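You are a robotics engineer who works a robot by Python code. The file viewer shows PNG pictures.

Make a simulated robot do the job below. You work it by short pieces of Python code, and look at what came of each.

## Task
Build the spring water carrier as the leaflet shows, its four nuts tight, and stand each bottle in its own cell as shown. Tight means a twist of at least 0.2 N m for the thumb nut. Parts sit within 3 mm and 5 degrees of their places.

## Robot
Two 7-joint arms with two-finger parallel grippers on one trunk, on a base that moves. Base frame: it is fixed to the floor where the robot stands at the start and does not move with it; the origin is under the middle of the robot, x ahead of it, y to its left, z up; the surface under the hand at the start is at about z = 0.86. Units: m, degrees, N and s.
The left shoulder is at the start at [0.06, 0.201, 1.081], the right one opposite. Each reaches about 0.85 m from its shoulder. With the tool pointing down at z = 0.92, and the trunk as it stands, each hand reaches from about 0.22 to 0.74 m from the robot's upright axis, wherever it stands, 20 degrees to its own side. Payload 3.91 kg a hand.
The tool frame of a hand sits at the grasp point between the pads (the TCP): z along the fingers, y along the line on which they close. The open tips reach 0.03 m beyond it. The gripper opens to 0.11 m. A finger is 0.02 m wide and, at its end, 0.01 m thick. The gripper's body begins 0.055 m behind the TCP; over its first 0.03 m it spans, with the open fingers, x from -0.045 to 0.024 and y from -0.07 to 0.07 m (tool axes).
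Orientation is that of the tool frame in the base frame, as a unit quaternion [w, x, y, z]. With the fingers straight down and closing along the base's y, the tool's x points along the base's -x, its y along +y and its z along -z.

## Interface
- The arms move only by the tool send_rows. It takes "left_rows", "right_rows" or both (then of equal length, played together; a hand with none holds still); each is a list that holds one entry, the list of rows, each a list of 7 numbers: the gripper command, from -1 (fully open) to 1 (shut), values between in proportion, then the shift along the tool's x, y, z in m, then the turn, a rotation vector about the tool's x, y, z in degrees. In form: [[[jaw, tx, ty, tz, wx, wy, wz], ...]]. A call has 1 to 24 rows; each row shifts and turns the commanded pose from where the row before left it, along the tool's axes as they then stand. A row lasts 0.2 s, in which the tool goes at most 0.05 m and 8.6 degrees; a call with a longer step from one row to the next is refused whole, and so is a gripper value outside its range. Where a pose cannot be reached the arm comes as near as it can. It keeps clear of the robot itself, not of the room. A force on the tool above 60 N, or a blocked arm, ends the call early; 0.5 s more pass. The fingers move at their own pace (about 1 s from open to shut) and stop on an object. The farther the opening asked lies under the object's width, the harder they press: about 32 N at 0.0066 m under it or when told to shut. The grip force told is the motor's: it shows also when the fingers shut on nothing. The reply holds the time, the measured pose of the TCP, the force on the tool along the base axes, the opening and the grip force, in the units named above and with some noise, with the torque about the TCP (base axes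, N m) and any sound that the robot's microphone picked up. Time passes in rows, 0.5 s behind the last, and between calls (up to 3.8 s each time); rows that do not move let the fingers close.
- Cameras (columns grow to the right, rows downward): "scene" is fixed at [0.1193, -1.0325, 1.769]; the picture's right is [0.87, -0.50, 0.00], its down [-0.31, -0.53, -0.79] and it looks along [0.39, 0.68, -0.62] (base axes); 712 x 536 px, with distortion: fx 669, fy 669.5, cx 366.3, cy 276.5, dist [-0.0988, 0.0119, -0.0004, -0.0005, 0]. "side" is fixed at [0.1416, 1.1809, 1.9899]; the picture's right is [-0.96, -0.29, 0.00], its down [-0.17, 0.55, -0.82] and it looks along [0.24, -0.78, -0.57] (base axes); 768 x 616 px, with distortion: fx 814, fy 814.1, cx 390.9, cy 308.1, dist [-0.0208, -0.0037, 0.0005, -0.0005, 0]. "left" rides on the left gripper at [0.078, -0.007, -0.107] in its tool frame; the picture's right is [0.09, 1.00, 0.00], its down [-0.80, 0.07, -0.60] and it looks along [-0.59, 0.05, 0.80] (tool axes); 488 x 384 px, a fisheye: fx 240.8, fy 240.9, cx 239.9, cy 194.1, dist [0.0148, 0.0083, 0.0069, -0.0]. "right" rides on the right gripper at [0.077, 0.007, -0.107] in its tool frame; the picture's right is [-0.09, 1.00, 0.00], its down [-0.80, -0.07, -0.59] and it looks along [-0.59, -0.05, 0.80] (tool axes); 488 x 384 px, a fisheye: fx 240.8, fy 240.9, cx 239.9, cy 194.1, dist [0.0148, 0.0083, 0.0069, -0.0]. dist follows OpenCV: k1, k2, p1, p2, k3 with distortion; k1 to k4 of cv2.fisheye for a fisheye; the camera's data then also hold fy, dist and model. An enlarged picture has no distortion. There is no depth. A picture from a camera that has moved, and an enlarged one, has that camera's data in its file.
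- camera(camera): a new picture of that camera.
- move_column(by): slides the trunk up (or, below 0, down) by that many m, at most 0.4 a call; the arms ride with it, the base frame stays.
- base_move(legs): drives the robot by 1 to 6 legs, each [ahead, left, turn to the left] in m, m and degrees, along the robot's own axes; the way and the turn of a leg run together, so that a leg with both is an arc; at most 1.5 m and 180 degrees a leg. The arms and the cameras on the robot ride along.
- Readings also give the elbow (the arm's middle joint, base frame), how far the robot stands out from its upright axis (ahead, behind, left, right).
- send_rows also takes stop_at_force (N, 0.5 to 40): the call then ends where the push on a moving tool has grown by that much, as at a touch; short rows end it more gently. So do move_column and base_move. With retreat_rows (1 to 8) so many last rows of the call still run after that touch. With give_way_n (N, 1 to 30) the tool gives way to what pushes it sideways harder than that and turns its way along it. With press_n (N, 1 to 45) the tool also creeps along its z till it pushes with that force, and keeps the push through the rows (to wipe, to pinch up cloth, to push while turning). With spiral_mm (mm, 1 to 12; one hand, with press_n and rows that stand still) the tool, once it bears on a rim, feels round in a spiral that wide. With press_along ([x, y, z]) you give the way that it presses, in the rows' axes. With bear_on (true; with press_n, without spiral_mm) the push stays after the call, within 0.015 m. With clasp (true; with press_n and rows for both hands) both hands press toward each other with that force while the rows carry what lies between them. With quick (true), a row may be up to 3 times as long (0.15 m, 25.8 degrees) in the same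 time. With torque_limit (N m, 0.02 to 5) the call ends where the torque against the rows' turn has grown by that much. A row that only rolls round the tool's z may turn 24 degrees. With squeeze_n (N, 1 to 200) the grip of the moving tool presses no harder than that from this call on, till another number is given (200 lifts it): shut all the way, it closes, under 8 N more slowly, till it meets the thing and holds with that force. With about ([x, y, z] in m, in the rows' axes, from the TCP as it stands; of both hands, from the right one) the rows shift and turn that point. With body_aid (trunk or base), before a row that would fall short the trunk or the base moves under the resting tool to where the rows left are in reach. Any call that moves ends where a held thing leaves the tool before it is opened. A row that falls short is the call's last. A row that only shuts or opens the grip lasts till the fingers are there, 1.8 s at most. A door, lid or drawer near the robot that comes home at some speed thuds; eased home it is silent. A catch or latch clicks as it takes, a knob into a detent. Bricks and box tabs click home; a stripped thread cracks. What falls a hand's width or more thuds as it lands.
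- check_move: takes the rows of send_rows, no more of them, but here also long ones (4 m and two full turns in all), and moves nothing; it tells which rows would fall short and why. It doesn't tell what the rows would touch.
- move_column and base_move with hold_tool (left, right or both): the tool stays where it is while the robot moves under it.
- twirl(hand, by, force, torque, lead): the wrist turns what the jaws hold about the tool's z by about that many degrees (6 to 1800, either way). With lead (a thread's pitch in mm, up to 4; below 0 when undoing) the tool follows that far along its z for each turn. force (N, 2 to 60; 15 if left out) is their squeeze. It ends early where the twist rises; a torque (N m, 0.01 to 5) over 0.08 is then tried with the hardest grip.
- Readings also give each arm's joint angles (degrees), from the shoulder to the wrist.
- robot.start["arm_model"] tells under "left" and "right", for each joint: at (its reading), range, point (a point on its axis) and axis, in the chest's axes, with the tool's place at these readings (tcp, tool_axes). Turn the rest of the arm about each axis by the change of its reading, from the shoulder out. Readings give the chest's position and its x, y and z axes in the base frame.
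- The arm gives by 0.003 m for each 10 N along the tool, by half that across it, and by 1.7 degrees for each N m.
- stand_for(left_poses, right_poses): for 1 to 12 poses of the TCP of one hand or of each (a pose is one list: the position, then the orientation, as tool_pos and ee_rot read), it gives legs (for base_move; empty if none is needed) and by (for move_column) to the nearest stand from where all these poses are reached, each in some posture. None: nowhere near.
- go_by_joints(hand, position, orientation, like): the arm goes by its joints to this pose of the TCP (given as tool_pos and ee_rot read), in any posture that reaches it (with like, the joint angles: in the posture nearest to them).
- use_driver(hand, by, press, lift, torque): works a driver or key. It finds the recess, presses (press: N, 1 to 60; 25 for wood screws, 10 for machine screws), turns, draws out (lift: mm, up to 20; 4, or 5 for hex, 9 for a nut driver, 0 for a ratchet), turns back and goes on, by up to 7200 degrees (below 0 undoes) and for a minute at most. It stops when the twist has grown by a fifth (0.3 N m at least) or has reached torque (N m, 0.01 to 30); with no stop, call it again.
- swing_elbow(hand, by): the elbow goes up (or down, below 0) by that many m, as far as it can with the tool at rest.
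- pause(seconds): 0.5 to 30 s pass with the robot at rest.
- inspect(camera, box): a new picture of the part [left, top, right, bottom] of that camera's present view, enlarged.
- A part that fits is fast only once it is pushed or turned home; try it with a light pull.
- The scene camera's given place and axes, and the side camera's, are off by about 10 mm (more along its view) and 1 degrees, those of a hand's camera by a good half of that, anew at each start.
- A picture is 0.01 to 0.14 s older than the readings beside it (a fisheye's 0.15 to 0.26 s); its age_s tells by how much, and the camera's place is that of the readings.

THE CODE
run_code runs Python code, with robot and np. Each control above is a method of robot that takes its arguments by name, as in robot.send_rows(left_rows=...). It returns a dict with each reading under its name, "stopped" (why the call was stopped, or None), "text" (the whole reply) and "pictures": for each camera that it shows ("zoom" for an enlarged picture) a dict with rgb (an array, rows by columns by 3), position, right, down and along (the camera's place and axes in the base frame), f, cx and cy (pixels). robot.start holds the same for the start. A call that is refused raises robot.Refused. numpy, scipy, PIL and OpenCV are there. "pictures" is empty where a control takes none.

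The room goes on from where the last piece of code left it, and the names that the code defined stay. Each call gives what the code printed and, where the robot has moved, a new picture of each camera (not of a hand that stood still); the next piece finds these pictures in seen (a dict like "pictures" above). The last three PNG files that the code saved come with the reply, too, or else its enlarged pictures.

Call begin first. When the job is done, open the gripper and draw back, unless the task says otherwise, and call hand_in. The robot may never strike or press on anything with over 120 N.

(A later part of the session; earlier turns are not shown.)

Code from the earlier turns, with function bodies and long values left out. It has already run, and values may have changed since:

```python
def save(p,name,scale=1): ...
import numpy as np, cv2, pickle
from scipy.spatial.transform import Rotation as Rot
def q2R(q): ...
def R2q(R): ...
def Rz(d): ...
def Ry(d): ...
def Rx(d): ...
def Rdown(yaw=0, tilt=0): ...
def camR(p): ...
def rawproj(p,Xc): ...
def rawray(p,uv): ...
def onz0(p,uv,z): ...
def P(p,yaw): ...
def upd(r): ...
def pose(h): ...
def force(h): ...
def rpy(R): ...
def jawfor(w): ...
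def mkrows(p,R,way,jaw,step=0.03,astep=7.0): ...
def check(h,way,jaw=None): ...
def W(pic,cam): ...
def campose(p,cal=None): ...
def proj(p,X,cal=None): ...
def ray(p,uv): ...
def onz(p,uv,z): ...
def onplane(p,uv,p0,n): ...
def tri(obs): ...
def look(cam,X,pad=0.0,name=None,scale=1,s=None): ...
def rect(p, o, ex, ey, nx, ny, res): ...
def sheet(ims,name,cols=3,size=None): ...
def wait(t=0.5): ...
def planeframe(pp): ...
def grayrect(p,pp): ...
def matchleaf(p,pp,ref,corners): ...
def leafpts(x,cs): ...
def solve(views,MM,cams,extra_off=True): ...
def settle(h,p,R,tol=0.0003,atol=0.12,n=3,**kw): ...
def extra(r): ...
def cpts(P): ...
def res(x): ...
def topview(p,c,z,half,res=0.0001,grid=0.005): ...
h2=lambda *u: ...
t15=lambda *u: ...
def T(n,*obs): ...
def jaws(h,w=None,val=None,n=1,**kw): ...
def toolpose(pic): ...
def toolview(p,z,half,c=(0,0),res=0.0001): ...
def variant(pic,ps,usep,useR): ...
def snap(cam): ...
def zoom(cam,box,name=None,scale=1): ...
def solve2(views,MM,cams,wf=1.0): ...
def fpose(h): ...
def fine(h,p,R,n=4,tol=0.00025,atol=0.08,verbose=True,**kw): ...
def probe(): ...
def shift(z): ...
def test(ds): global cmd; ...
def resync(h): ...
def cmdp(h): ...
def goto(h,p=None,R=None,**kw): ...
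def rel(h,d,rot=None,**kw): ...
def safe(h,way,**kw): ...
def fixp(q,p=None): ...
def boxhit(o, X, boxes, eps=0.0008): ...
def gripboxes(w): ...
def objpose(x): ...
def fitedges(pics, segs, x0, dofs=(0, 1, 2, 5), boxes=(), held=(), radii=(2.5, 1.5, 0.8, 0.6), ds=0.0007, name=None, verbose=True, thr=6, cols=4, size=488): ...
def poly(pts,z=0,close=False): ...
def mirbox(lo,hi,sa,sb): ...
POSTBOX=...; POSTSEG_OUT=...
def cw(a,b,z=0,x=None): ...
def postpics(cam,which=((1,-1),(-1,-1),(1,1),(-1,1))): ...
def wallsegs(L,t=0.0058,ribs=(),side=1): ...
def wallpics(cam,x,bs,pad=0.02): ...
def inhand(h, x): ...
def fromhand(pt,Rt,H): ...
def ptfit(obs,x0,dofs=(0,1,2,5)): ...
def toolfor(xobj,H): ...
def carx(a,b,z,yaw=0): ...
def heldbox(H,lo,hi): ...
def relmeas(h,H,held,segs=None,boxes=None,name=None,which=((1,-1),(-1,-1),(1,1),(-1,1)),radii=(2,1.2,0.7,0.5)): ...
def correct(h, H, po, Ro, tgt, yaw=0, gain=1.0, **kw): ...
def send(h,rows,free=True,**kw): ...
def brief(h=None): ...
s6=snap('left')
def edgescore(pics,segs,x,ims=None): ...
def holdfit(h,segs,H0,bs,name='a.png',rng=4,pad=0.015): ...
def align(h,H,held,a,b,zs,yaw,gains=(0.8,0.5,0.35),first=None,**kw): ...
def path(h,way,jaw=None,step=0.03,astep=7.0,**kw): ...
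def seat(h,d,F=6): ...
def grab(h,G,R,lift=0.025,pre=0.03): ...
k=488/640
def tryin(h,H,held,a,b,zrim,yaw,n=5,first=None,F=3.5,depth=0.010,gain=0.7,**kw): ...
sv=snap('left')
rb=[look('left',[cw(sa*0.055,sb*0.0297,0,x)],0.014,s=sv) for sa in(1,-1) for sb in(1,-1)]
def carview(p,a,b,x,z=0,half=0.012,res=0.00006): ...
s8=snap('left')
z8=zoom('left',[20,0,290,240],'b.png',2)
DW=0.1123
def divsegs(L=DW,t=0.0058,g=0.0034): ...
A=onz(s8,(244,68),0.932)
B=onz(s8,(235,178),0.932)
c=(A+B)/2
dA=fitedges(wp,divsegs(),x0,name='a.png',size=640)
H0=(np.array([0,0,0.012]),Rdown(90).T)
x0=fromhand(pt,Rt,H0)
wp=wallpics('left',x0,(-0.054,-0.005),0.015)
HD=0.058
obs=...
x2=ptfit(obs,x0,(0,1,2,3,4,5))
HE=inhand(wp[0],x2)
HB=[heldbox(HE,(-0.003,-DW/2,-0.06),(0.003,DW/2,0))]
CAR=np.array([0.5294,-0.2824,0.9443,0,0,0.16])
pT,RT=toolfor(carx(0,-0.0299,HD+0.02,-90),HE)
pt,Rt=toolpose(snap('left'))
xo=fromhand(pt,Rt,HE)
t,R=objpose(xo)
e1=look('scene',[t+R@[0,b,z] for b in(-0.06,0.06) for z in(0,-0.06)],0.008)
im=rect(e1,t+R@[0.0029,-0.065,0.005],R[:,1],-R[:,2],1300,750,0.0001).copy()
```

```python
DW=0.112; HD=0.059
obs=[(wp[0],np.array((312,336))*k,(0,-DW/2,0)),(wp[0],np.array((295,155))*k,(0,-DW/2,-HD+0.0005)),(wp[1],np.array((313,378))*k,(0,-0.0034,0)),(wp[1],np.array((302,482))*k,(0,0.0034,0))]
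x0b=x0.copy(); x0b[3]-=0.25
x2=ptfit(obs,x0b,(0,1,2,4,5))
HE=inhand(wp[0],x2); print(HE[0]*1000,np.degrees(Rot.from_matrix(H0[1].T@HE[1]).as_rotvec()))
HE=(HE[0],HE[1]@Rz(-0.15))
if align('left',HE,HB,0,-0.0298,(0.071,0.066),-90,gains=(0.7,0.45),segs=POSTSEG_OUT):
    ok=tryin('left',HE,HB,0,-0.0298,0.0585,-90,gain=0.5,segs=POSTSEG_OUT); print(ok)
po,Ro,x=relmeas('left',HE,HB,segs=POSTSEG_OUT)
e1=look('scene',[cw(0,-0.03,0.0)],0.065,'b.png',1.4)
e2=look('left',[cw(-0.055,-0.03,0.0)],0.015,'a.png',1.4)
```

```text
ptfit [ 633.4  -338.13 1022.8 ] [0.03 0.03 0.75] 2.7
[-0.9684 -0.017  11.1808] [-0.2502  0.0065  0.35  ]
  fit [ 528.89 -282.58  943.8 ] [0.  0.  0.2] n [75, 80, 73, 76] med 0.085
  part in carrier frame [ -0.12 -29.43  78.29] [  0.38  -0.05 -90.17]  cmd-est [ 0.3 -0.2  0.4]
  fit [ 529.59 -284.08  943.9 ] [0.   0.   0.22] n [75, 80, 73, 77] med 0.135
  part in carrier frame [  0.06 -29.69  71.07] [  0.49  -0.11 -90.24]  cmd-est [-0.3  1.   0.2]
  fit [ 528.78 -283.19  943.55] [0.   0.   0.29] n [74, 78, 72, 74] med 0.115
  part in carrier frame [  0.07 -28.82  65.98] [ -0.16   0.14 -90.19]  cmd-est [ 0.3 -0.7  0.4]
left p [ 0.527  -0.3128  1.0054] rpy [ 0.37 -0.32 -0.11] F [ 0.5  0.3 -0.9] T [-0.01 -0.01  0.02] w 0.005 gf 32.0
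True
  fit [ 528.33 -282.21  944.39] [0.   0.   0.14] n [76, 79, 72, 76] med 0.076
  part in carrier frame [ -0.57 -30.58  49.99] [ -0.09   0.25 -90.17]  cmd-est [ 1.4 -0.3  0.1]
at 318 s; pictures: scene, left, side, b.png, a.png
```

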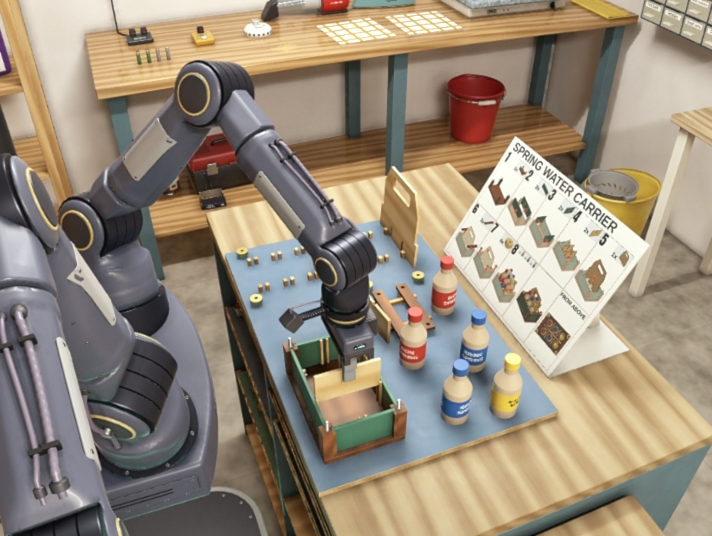

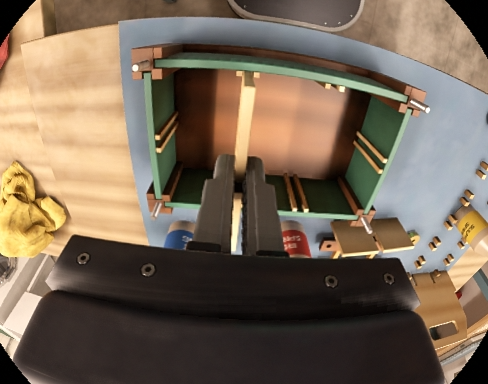

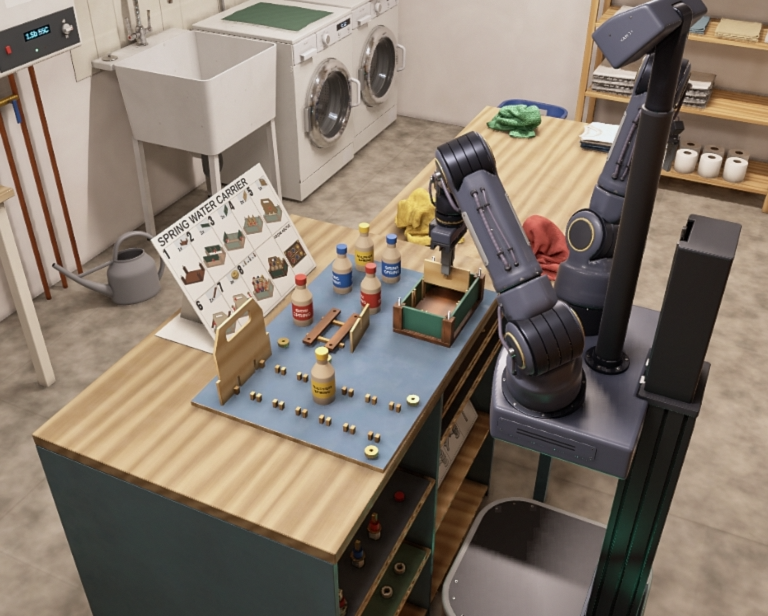

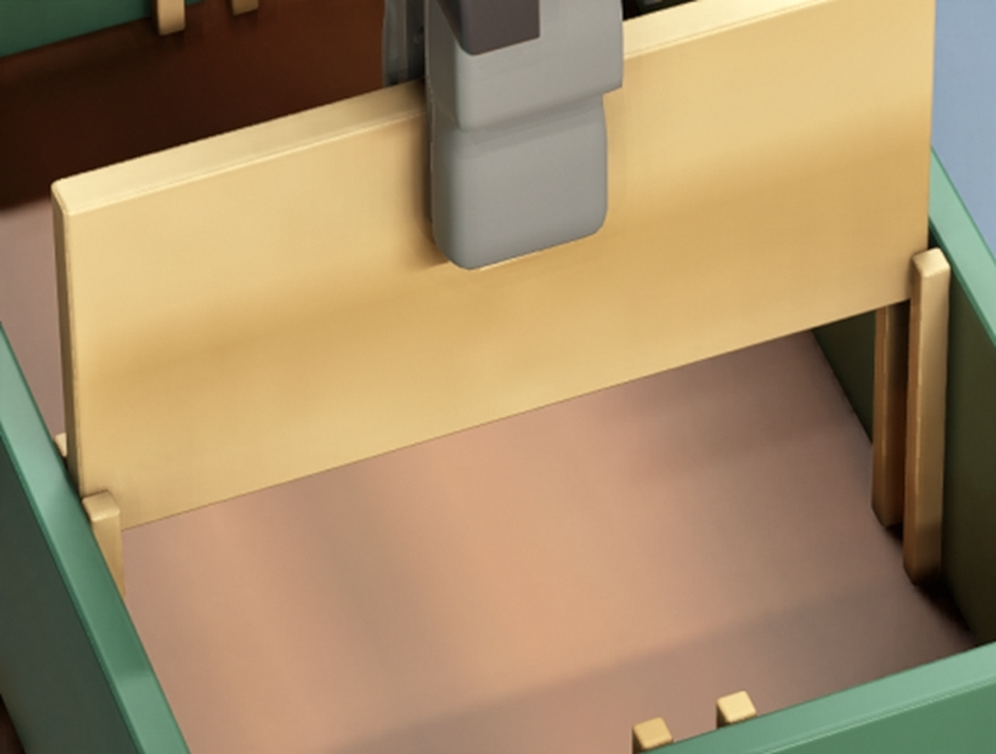

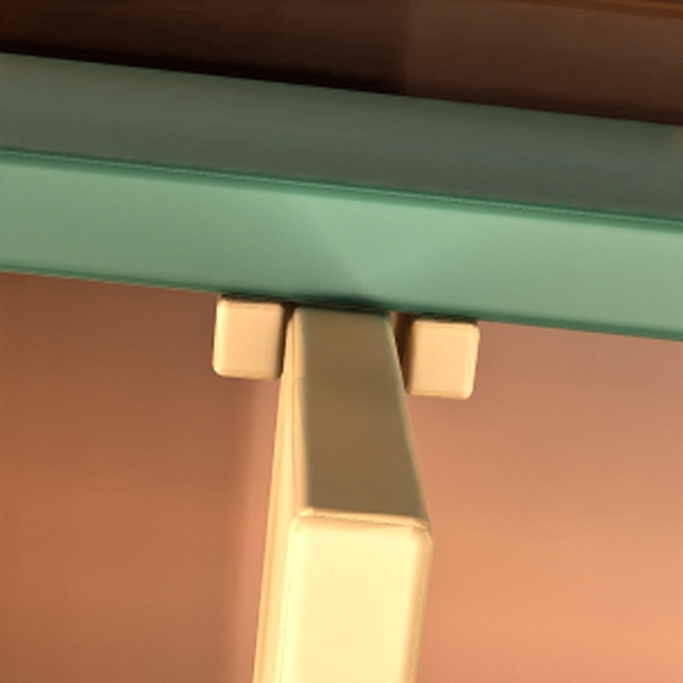

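```python
rel('left',(0.0003,0.0004,-0.003),free=False)
seat('left',0.053)
p=pose('left')[0]; print('top over post top',(p[2]-HE[0][2]-CAR[2])*1000)
assert abs(p[2]-HE[0][2]-CAR[2])<0.003
jaws('left',0.022); rel('left',(0,0,0.04),step=0.01,stop_at_force=5); resync('left')
safe('left',[((0.529,-0.312,1.07),Rdown(0)),((0.60,-0.16,1.07),Rdown(60)),((0.645,-0.09,1.05),Rdown(90))]); wait(); s9=snap('left')
z9=zoom('left',[150,30,300,200],'a.png',2)
```

```text
STOPPED stopped in row 22 (left hand): the force on the tool changed by as much as was asked; the 
left p [ 0.5295 -0.3122  0.9549] rpy [ 0.25 -0.21 -0.1 ] F [-0.2  1.1 -0.7] T [-0.01  0.01 -0.01] w 0.005 gf 31.9
top over post top -0.5807668424558932
at 331 s; pictures: scene, left, side, a.png
```

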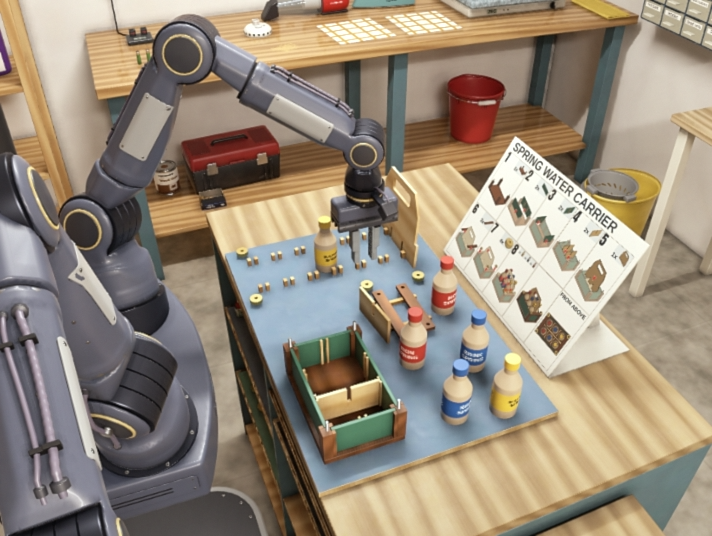

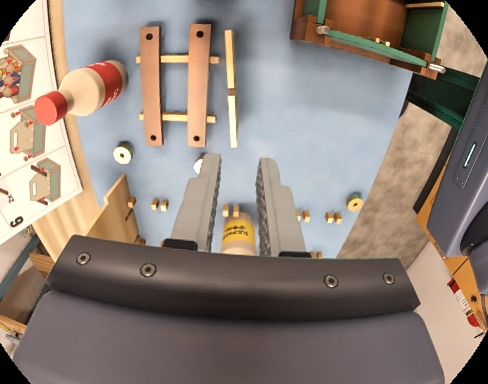

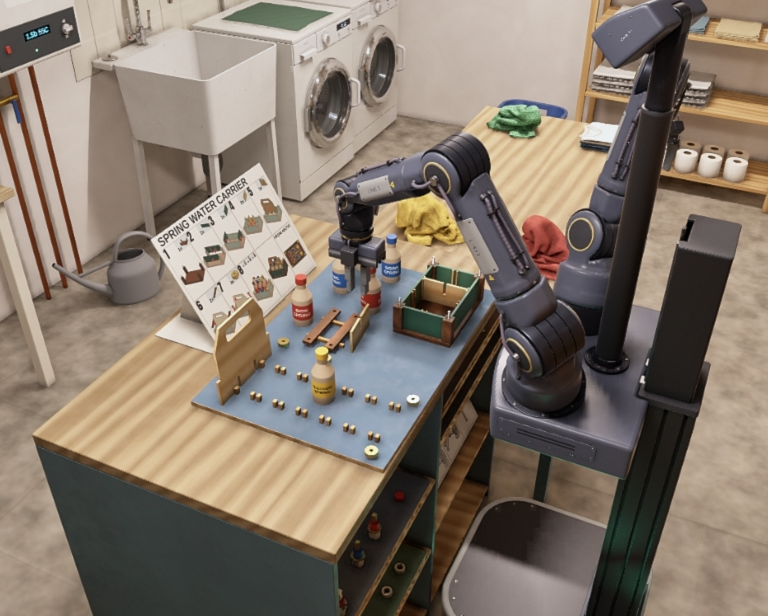

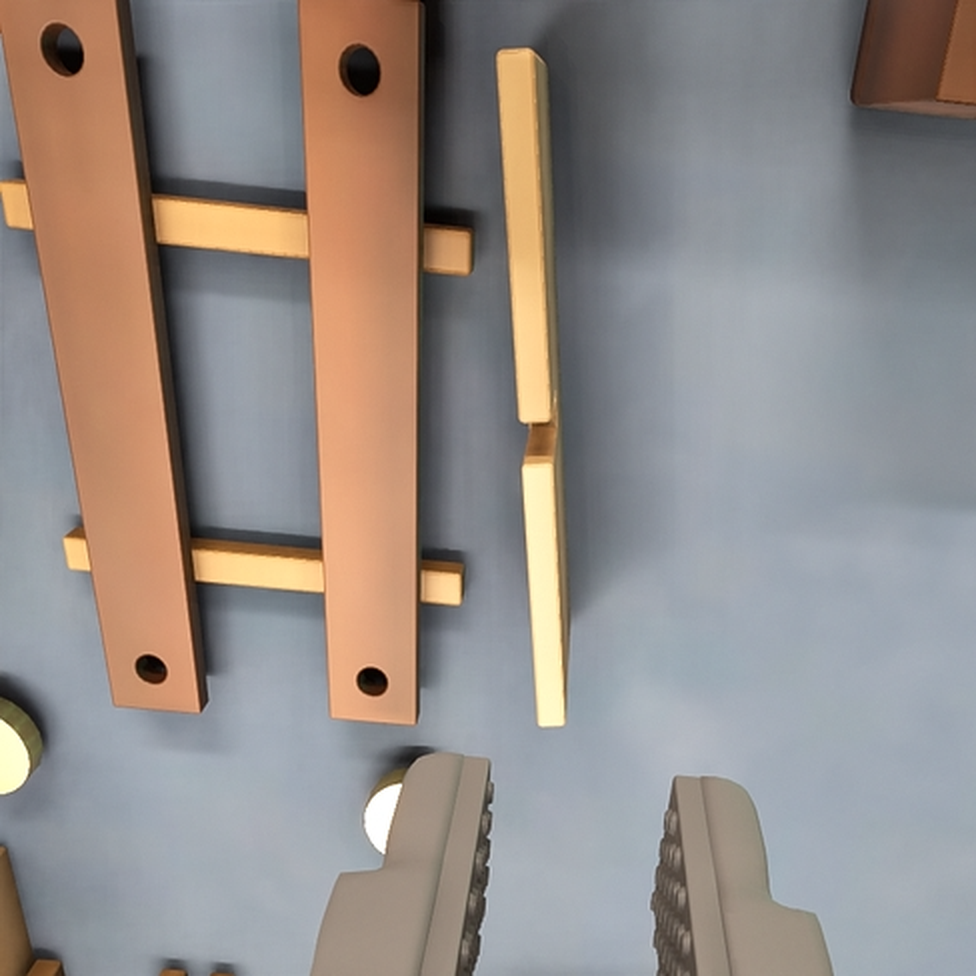

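```python
A=onz(z9,h2(516,48),0.9315);B=onz(z9,h2(551,726),0.9315); print(A,B,np.linalg.norm(A-B))
c=(A+B)/2; x0=np.r_[c,0,0,-np.degrees(np.arctan2(B[0]-A[0],B[1]-A[1]))]
wp=wallpics('left',x0,(-0.05,0,0.05))
dB=fitedges(wp,divsegs(DW),x0,name='b.png',radii=(1.2,0.7,0.5))
for n,u in dict(b1a=(360,70),b1b=(372,681),b2a=(62,49),b2b=(151,668)).items(): print(n,onz(z9,h2(*u),0.890))
Rg=grab('left',(dB[0],dB[1],0.9435),Rdown(90+dB[5]))
rel('left',(0,0,0.065)); wait()
H0=(np.array([0,0,0.012]),Rdown(90).T)
pt,Rt=toolpose(snap('left')); x0=fromhand(pt,Rt,H0); wp=wallpics('left',x0,(-0.054,-0.005),0.015)
sheet(wp,'a.png',3,640)
```

```text
[ 0.6624 -0.1733  0.9315] [ 0.6477 -0.0621  0.9315] 0.11218188979734396
  fit [ 655.13 -117.71  931.76] [0.   0.   7.69] n [74, 127, 108] med 0.021
b1a [ 0.693  -0.1687  0.89  ]
b1b [ 0.6922 -0.0498  0.89  ]
b2a [ 0.747  -0.1664  0.89  ]
b2b [ 0.746  -0.0476  0.89  ]
left p [ 0.6552 -0.1186  0.9443] rpy [-0.    0.16 97.93] F [ 0.3 -0.3 -0.8] T [ 0.01  0.   -0.02] w 0.022 gf 0.1
left p [ 0.655  -0.1183  0.9447] rpy [ 0.    0.   97.77] F [ 0.6 -0.  -0.2] T [ 0.    0.   -0.01] w 0.005 gf 32.1
left p [ 0.6561 -0.1172  0.9684] rpy [ 0.    0.   97.77] F [-0.5  0.2 -0.1] T [ 0.   -0.01 -0.01] w 0.005 gf 31.9
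  tool tilt along the part at the grasp 0.07
at 339 s; pictures: scene, left, side, b.png, a.png
```

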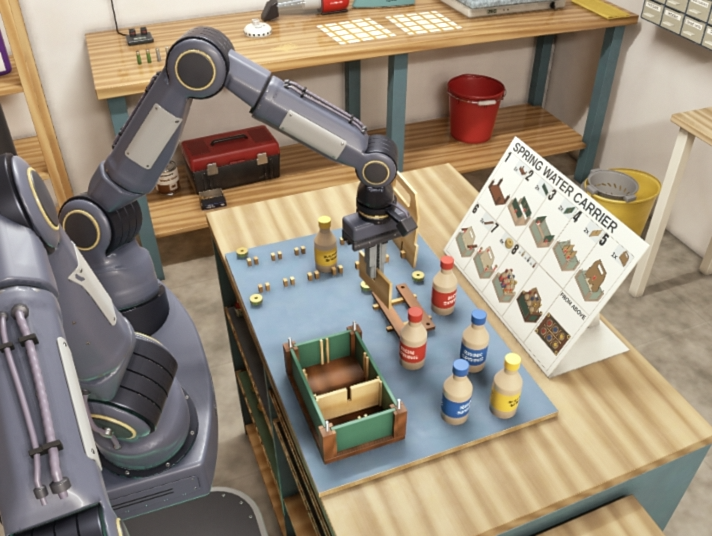

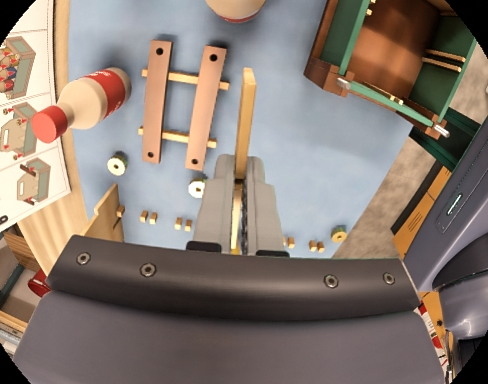

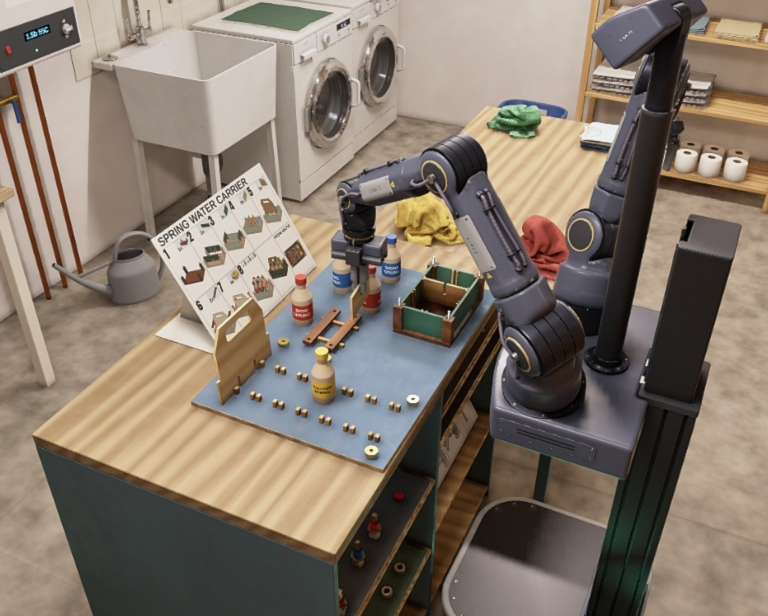

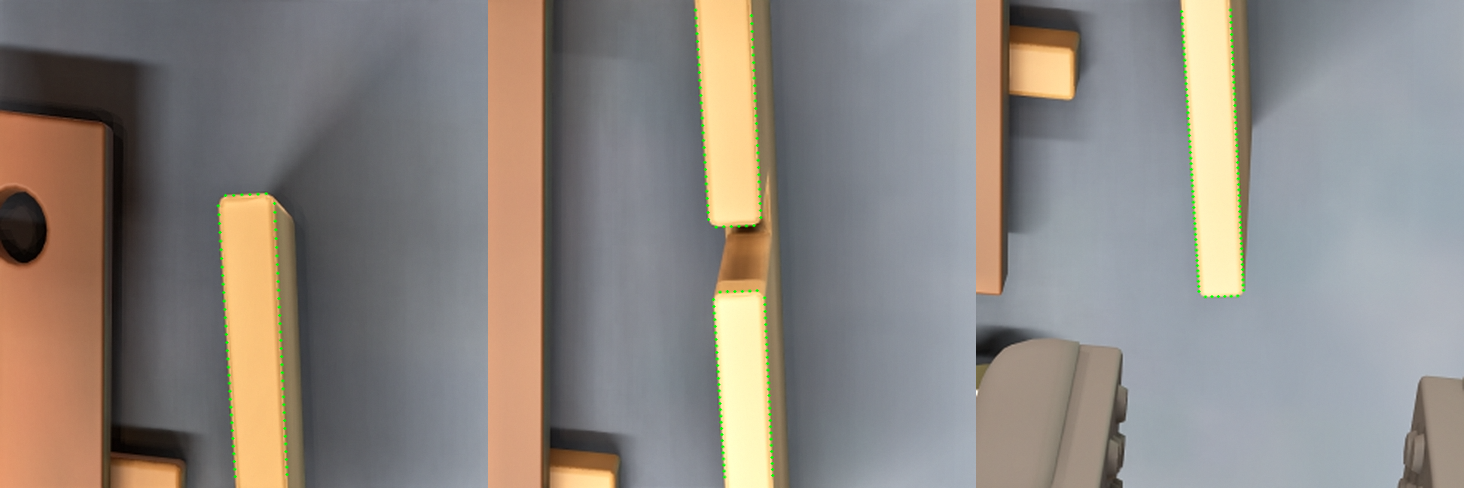

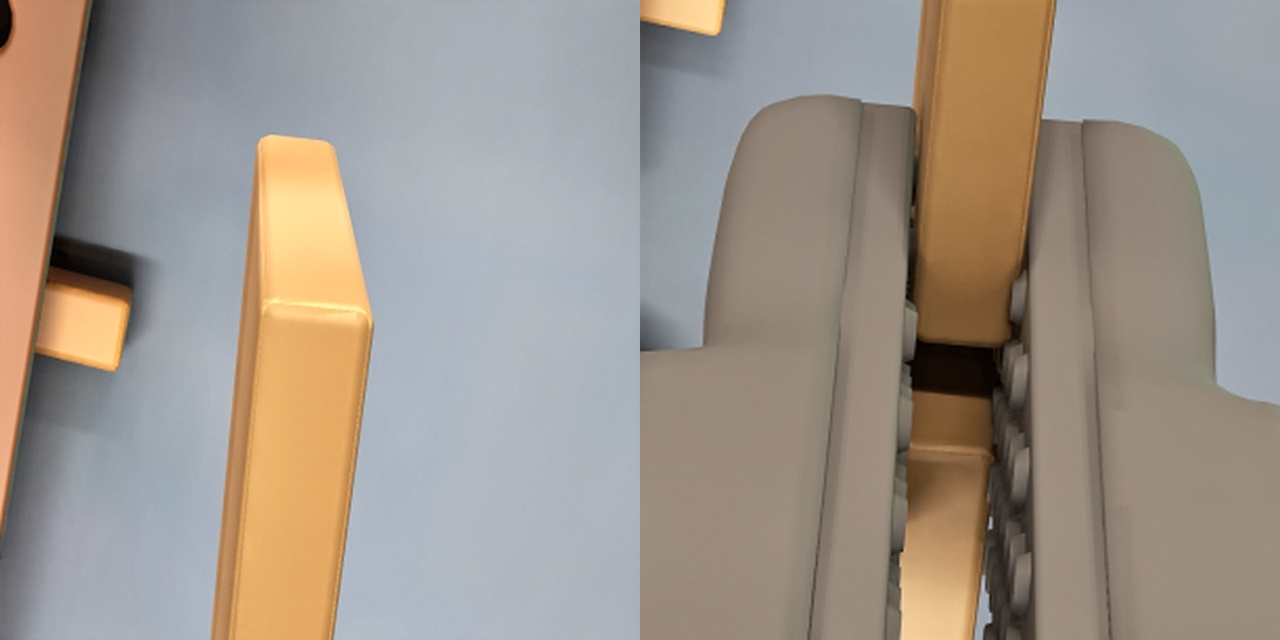

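```python
obs=[(wp[0],np.array((318,306))*k,(0,-DW/2,0)),(wp[0],np.array((297,137))*k,(0,-DW/2,-HD+0.0005)),(wp[1],np.array((962-640,345))*k,(0,-0.0034,0)),(wp[1],np.array((950-640,451))*k,(0,0.0034,0))]
x2=ptfit(obs,x0,(0,1,2,4,5))
HE=inhand(wp[0],x2); print(HE[0]*1000,np.degrees(Rot.from_matrix(H0[1].T@HE[1]).as_rotvec()))
HE=(HE[0],HE[1]@Rz(-0.1))
HB=[heldbox(HE,(-0.003,-DW/2,-0.06),(0.003,DW/2,0))]
pT,RT=toolfor(carx(0,0.03,HD+0.02,-90),HE); print(pT,rpy(RT))
safe('left',[((0.65,-0.117,1.08),Rdown(97)),((0.56,-0.17,1.08),Rdown(45)),((pT[0],pT[1],1.08),RT),(pT,RT)]); brief('left')
if align('left',HE,HB,0,0.03,(0.071,0.066),-90,gains=(0.7,0.45),segs=POSTSEG_OUT):
    ok=tryin('left',HE,HB,0,0.03,0.0585,-90,gain=0.5,segs=POSTSEG_OUT); print(ok)
po,Ro,x=relmeas('left',HE,HB,segs=POSTSEG_OUT)
e1=look('scene',[cw(0,0.03,0.0)],0.065,'b.png',1.2)
```

```text
ptfit [ 653.6  -119.97 1020.15] [-0.15 -0.16  8.14] 3.1
[ 0.3205  0.0307 12.5125] [ 0.0004 -0.1175  0.2323]
[ 0.5296 -0.2525  1.0358] [0.1175 0.0007 0.0277]
left p [ 0.5303 -0.2515  1.0347] rpy [ 0.03 -0.46  0.24] F [ 0.8 -0.6 -0.2] T [-0.01 -0.    0.01] w 0.005 gf 32.3
  fit [ 528.38 -282.98  945.43] [0.   0.   0.14] n [72, 73, 76, 78] med 0.089
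  part in carrier frame [ 0.84 31.61 78.79] [  0.28  -0.15 -89.73]  cmd-est [ 0.4 -0.9 -1.1]
  fit [ 529.42 -283.03  943.52] [0.   0.   0.14] n [72, 74, 75, 78] med 0.134
  part in carrier frame [-0.89 29.16 70.79] [  0.31  -0.05 -90.18]  cmd-est [0.4 0.3 0.8]
  fit [ 529.52 -282.2   944.74] [0.   0.   0.11] n [72, 75, 75, 78] med 0.091
  part in carrier frame [ 0.21 29.48 66.48] [ -0.26   0.15 -90.22]  cmd-est [-0.6 -0.3 -0.6]
left p [ 0.5285 -0.2524  1.0078] rpy [ 0.22  0.13 -0.22] F [ 0.2 -0.1 -0.5] T [ 0.02 -0.03 -0.01] w 0.005 gf 31.9
True
  fit [ 529.12 -281.71  944.79] [0.   0.   0.19] n [72, 62, 75, 77] med 0.081
  part in carrier frame [-0.67 29.64 50.14] [ -0.25   0.18 -90.2 ]  cmd-est [ 0.6 -0.7 -0.3]
at 350 s; pictures: scene, left, side, b.png
```

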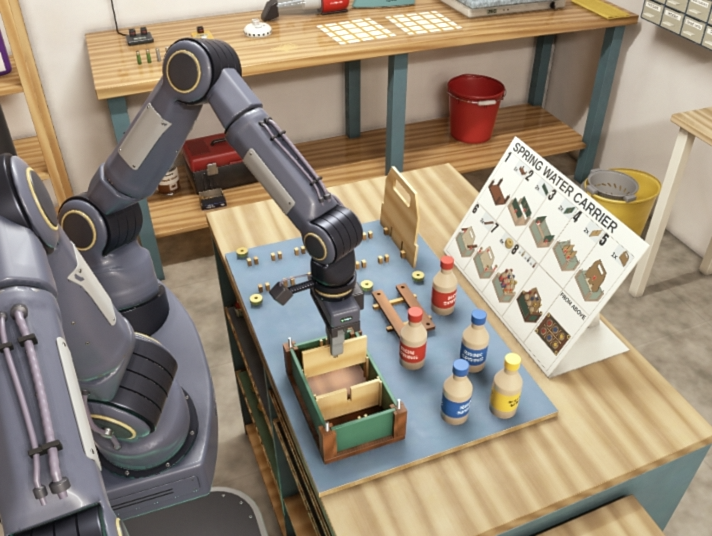

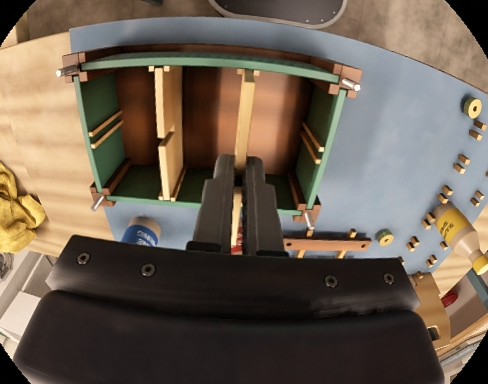

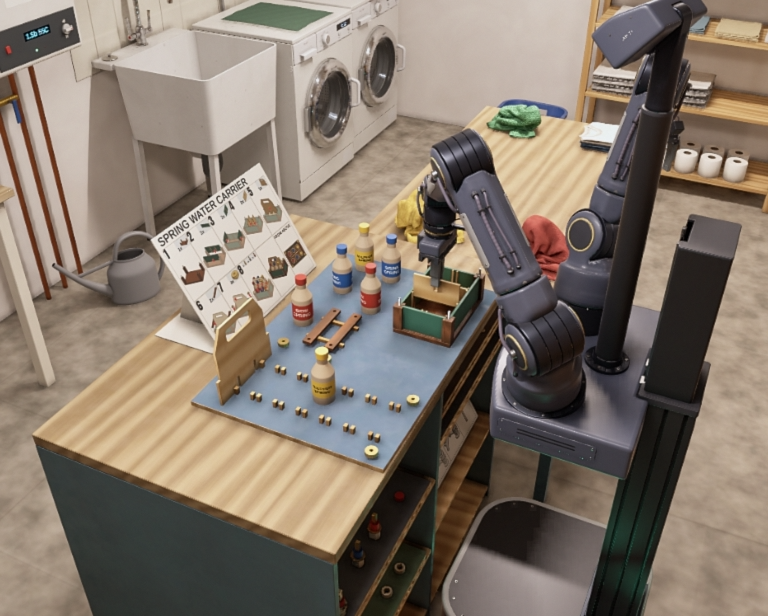

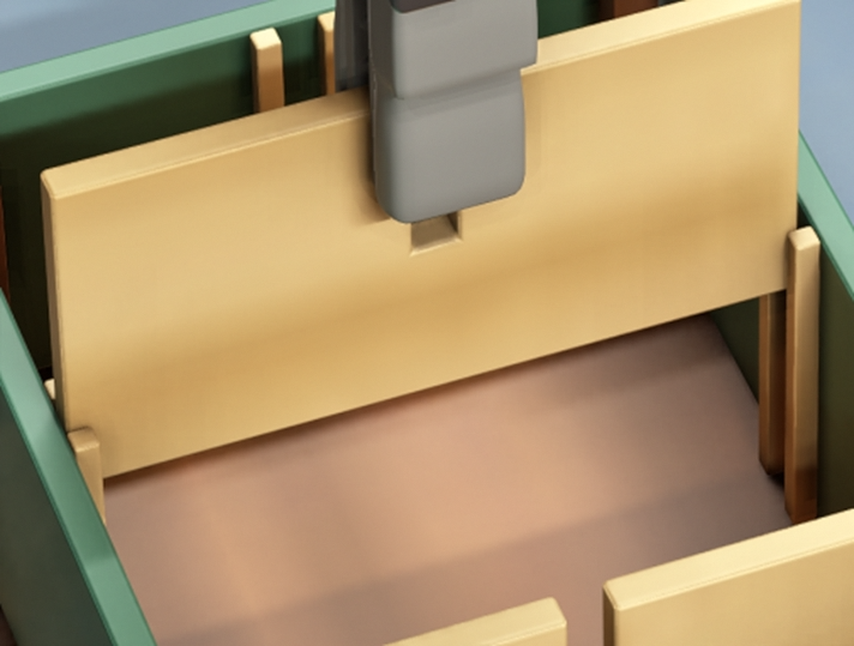

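```python
rel('left',(0.0003,0.0001,-0.003),free=False)
seat('left',0.053)
p=pose('left')[0]; print('top over post top',(p[2]-HE[0][2]-CAR[2])*1000)
assert abs(p[2]-HE[0][2]-CAR[2])<0.003
jaws('left',0.022); rel('left',(0,0,0.04),step=0.01,stop_at_force=5); resync('left')
safe('left',[((0.529,-0.26,1.04),Rdown(0)),((0.565,-0.28,1.04),Rdown(0))]); wait()
sv=snap('left'); x=fitedges(postpics('left'),POSTSEG_OUT,CAR,boxes=POSTBOX)
bs=(0.093,0.03,-0.03,-0.093)
rb=[look('left',[cw(0,b,0,x)],0.014,s=sv) for b in bs]
sheet([carview(rb[i],0,b,x,-0.0005,res=0.00005) for i,b in enumerate(bs)],'a.png',4)
```

```text
STOPPED stopped in row 21 (left hand): the force on the tool changed by as much as was asked; the 
left p [ 0.5284 -0.2522  0.9601] rpy [ 0.22  0.13 -0.22] F [-0.2 -0.2  0.4] T [0.04 0.01 0.03] w 0.005 gf 31.8
top over post top 3.287491085929517
Traceback (most recent call last):
  File "code67", line 5, in <module>
    assert abs(p[2]-HE[0][2]-CAR[2])<0.003
           ^^^^^^^^^^^^^^^^^^^^^^^^^^^^^^^
AssertionError
at 355 s; pictures: scene, left, side
```

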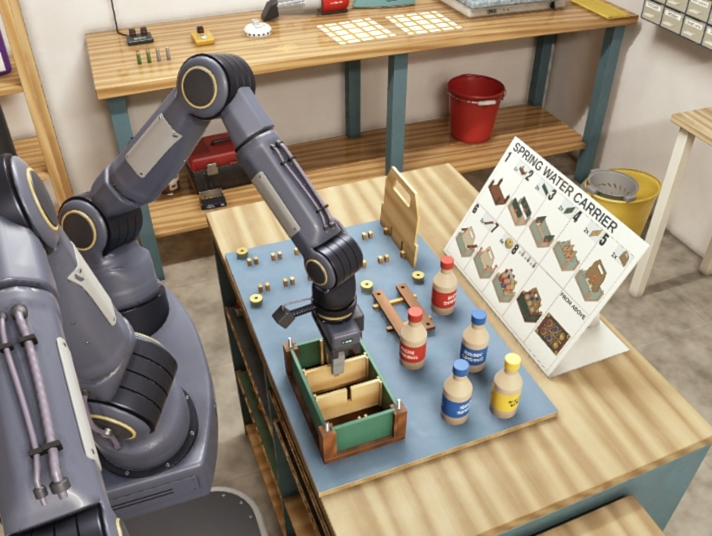

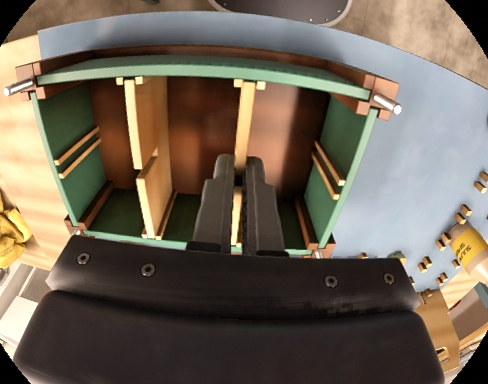

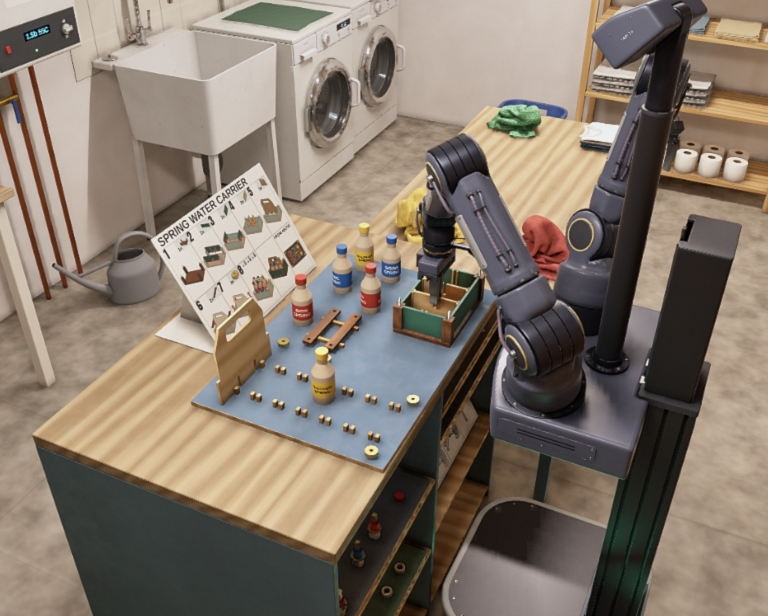

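```python
r=rel('left',(0,0,-0.007),stop_at_force=6,step=0.001,free=False); brief('left')
p=pose('left')[0]; print('top over post top',(p[2]-HE[0][2]-CAR[2])*1000)
e1=look('scene',[cw(0,0.03,-0.02)],0.06,'b.png',1.4)
```

```text
STOPPED stopped in row 5 (left hand): the force on the tool changed by as much as was asked; the c
left p [ 0.5286 -0.2521  0.9602] rpy [ 0.21  0.25 -0.22] F [-0.4 -0.6  0.4] T [ 0.04  0.01 -0.01] w 0.005 gf 32.0
top over post top 3.387491085929617
at 356 s; pictures: scene, side, b.png
```

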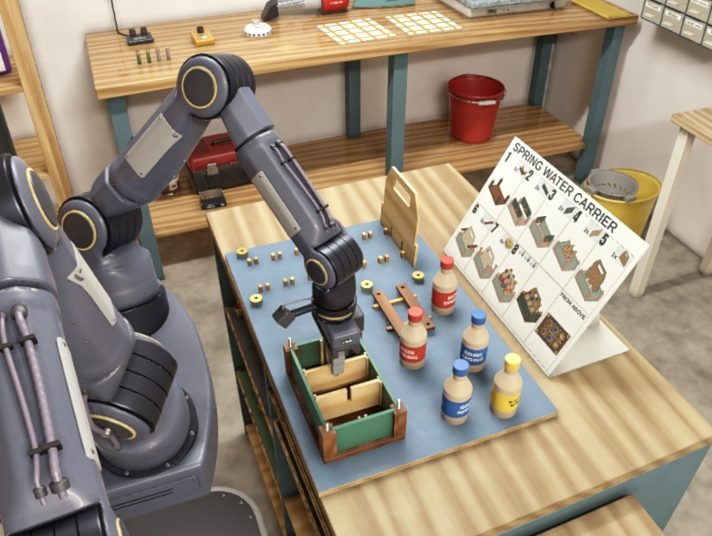

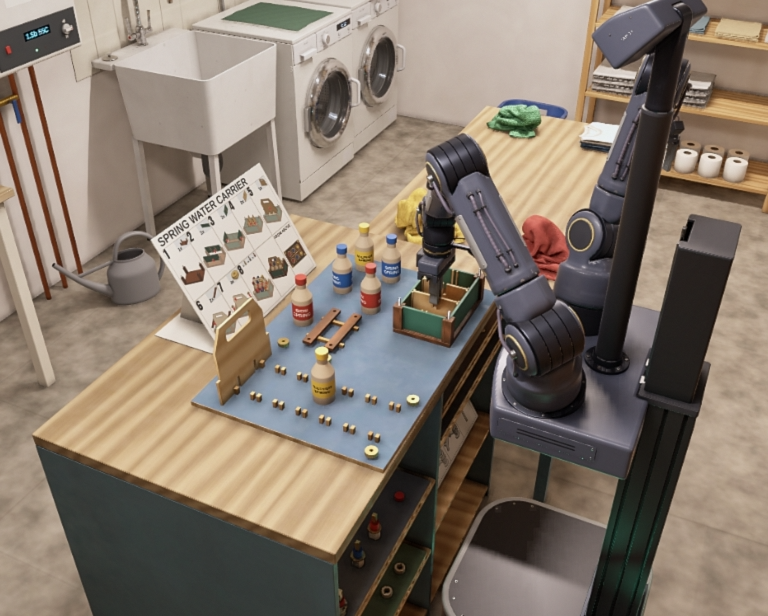

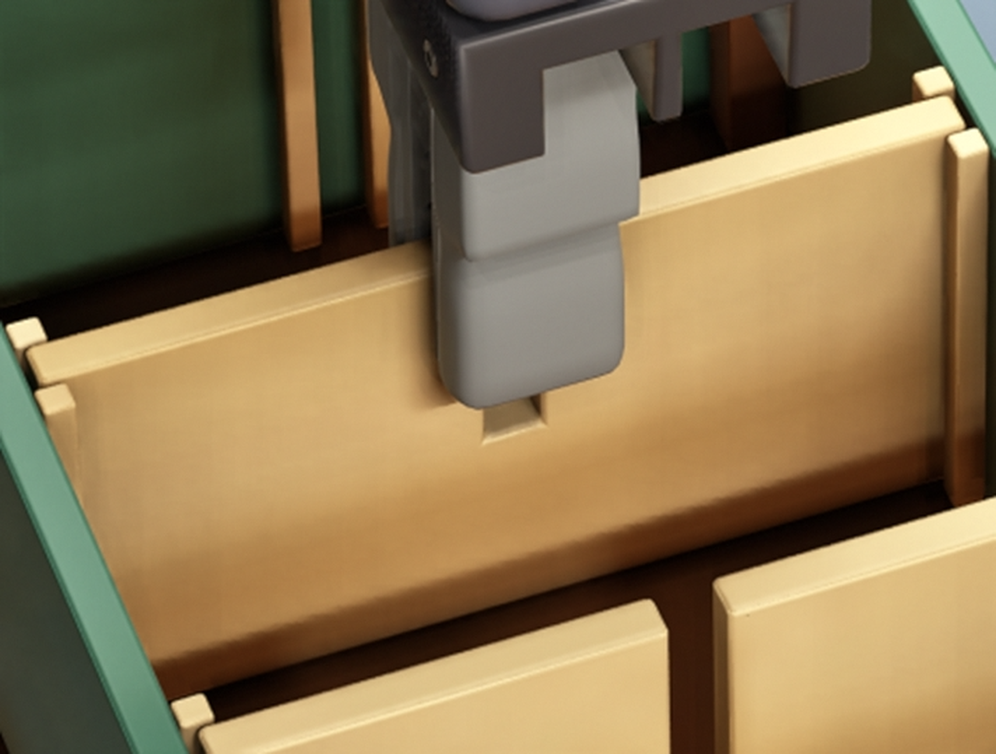

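```python
jaws('left',0.022); rel('left',(0,0,0.04),step=0.01,stop_at_force=5); resync('left')
safe('left',[((0.529,-0.26,1.04),Rdown(0)),((0.565,-0.28,1.04),Rdown(0))]); wait()
sv=snap('left'); x=fitedges(postpics('left'),POSTSEG_OUT,CAR,boxes=POSTBOX)
bs=(0.093,0.03,-0.03,-0.093)
rb=[look('left',[cw(0,b,0,x)],0.014,s=sv) for b in bs]
sheet([carview(rb[i],0,b,x,-0.0005,res=0.00005) for i,b in enumerate(bs)],'a.png',4)
e1=look('scene',[cw(0,0,-0.02)],0.1,'b.png',1.4)
```

```text
fit [ 528.89 -283.05  944.26] [0.   0.   0.25] n [72, 80, 72, 79] med 0.08
at 361 s; pictures: scene, left, side, a.png, b.png
```

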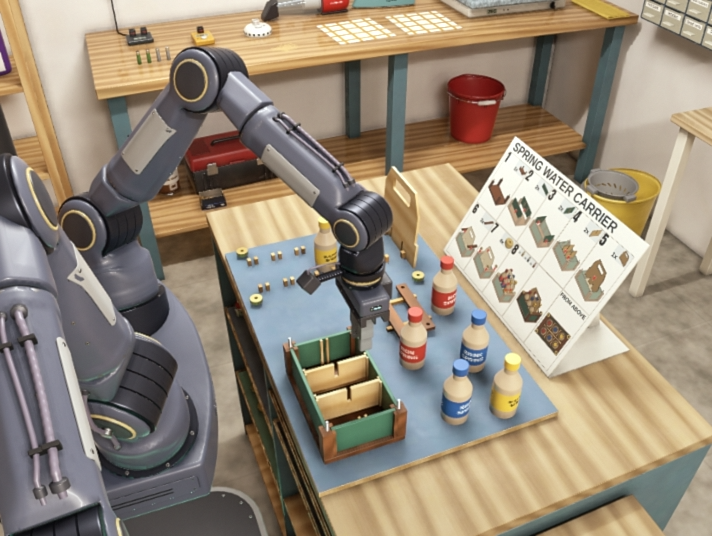

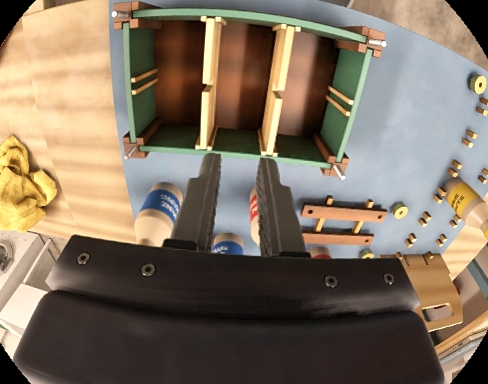

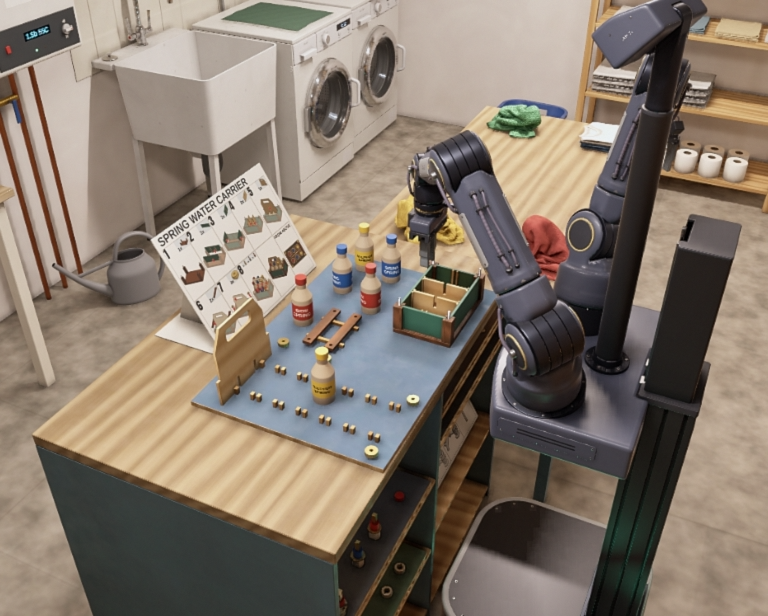

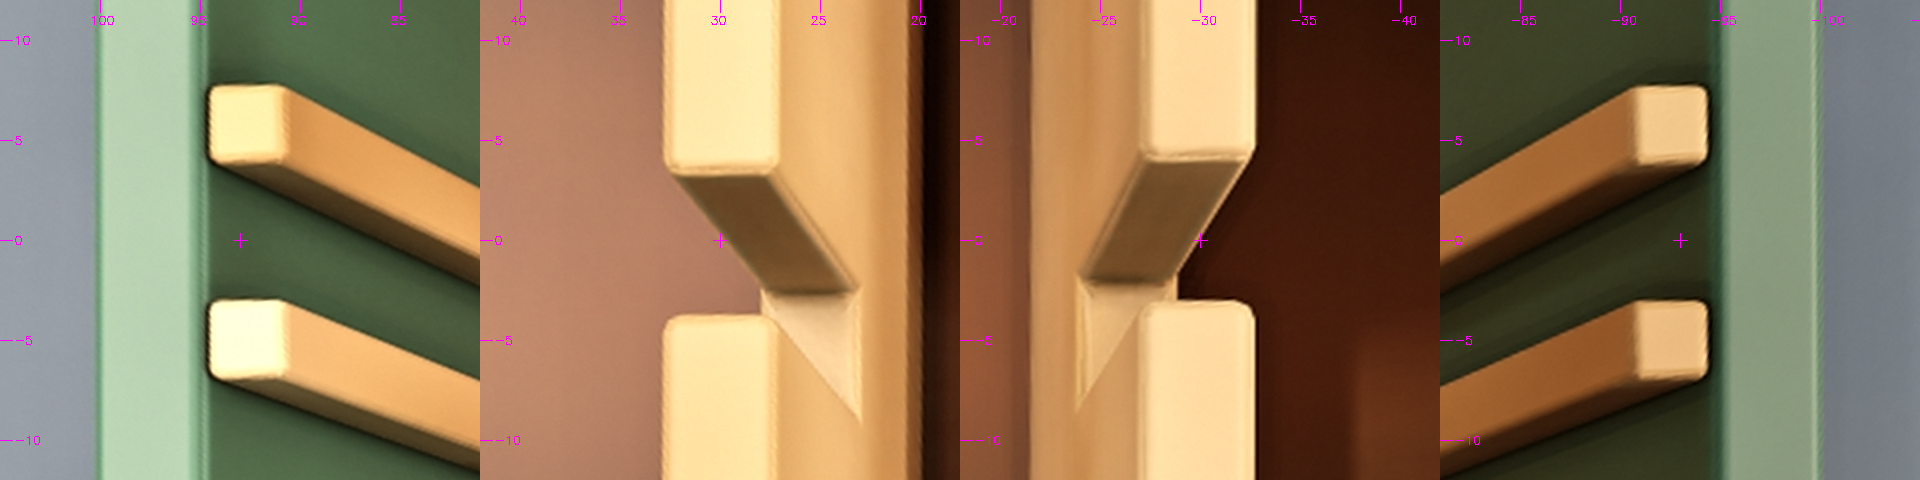

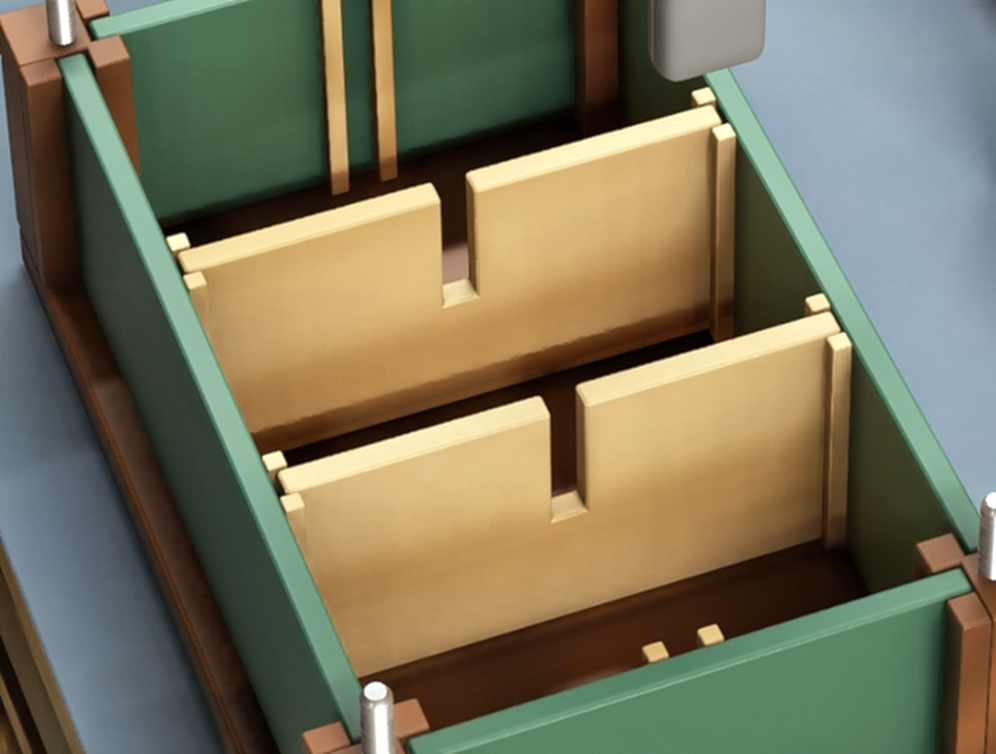

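```python
e1=look('scene',[(0.807,b,z) for b in(0.015,0.21) for z in(0.87,1.045)],0.005)
up_=np.array([np.sin(np.radians(2.65)),0,np.cos(np.radians(2.65))]); o=np.array([0.8033,0.1135,0.8725])
im=rect(e1,o+[0,0.1,0]+0.18*up_,(0,-1,0),-up_,1000,950,0.0002).copy()
for g in range(0,181,10): y=int((180-g)*5); cv2.line(im,(0,y),(10,y),(255,0,255),1); cv2.putText(im,str(g),(12,y+4),0,0.4,(255,0,255),1)
for g in range(-100,101,10): xx=int((100-g)*5); cv2.line(im,(xx,0),(xx,10),(255,0,255),1); cv2.putText(im,str(g),(xx-8,22),0,0.4,(255,0,255),1)
save(im,'a.png')
R9=Rdown(90)
print(check('left',[((0.6,-0.1,1.09),Rdown(45)),((0.75,0.11,1.09),R9),((0.8063,0.108,1.085),R9),((0.8063,0.108,1.017),R9),((0.8063,0.108,1.045),R9),((0.74,0.108,1.06),R9),((0.72,0.108,1.16),R9),((0.53,-0.287,1.16),R9),((0.53,-0.287,1.03),R9)]))
```

```text
every row is in reach
at 361 s; pictures: scene, side, a.png
```

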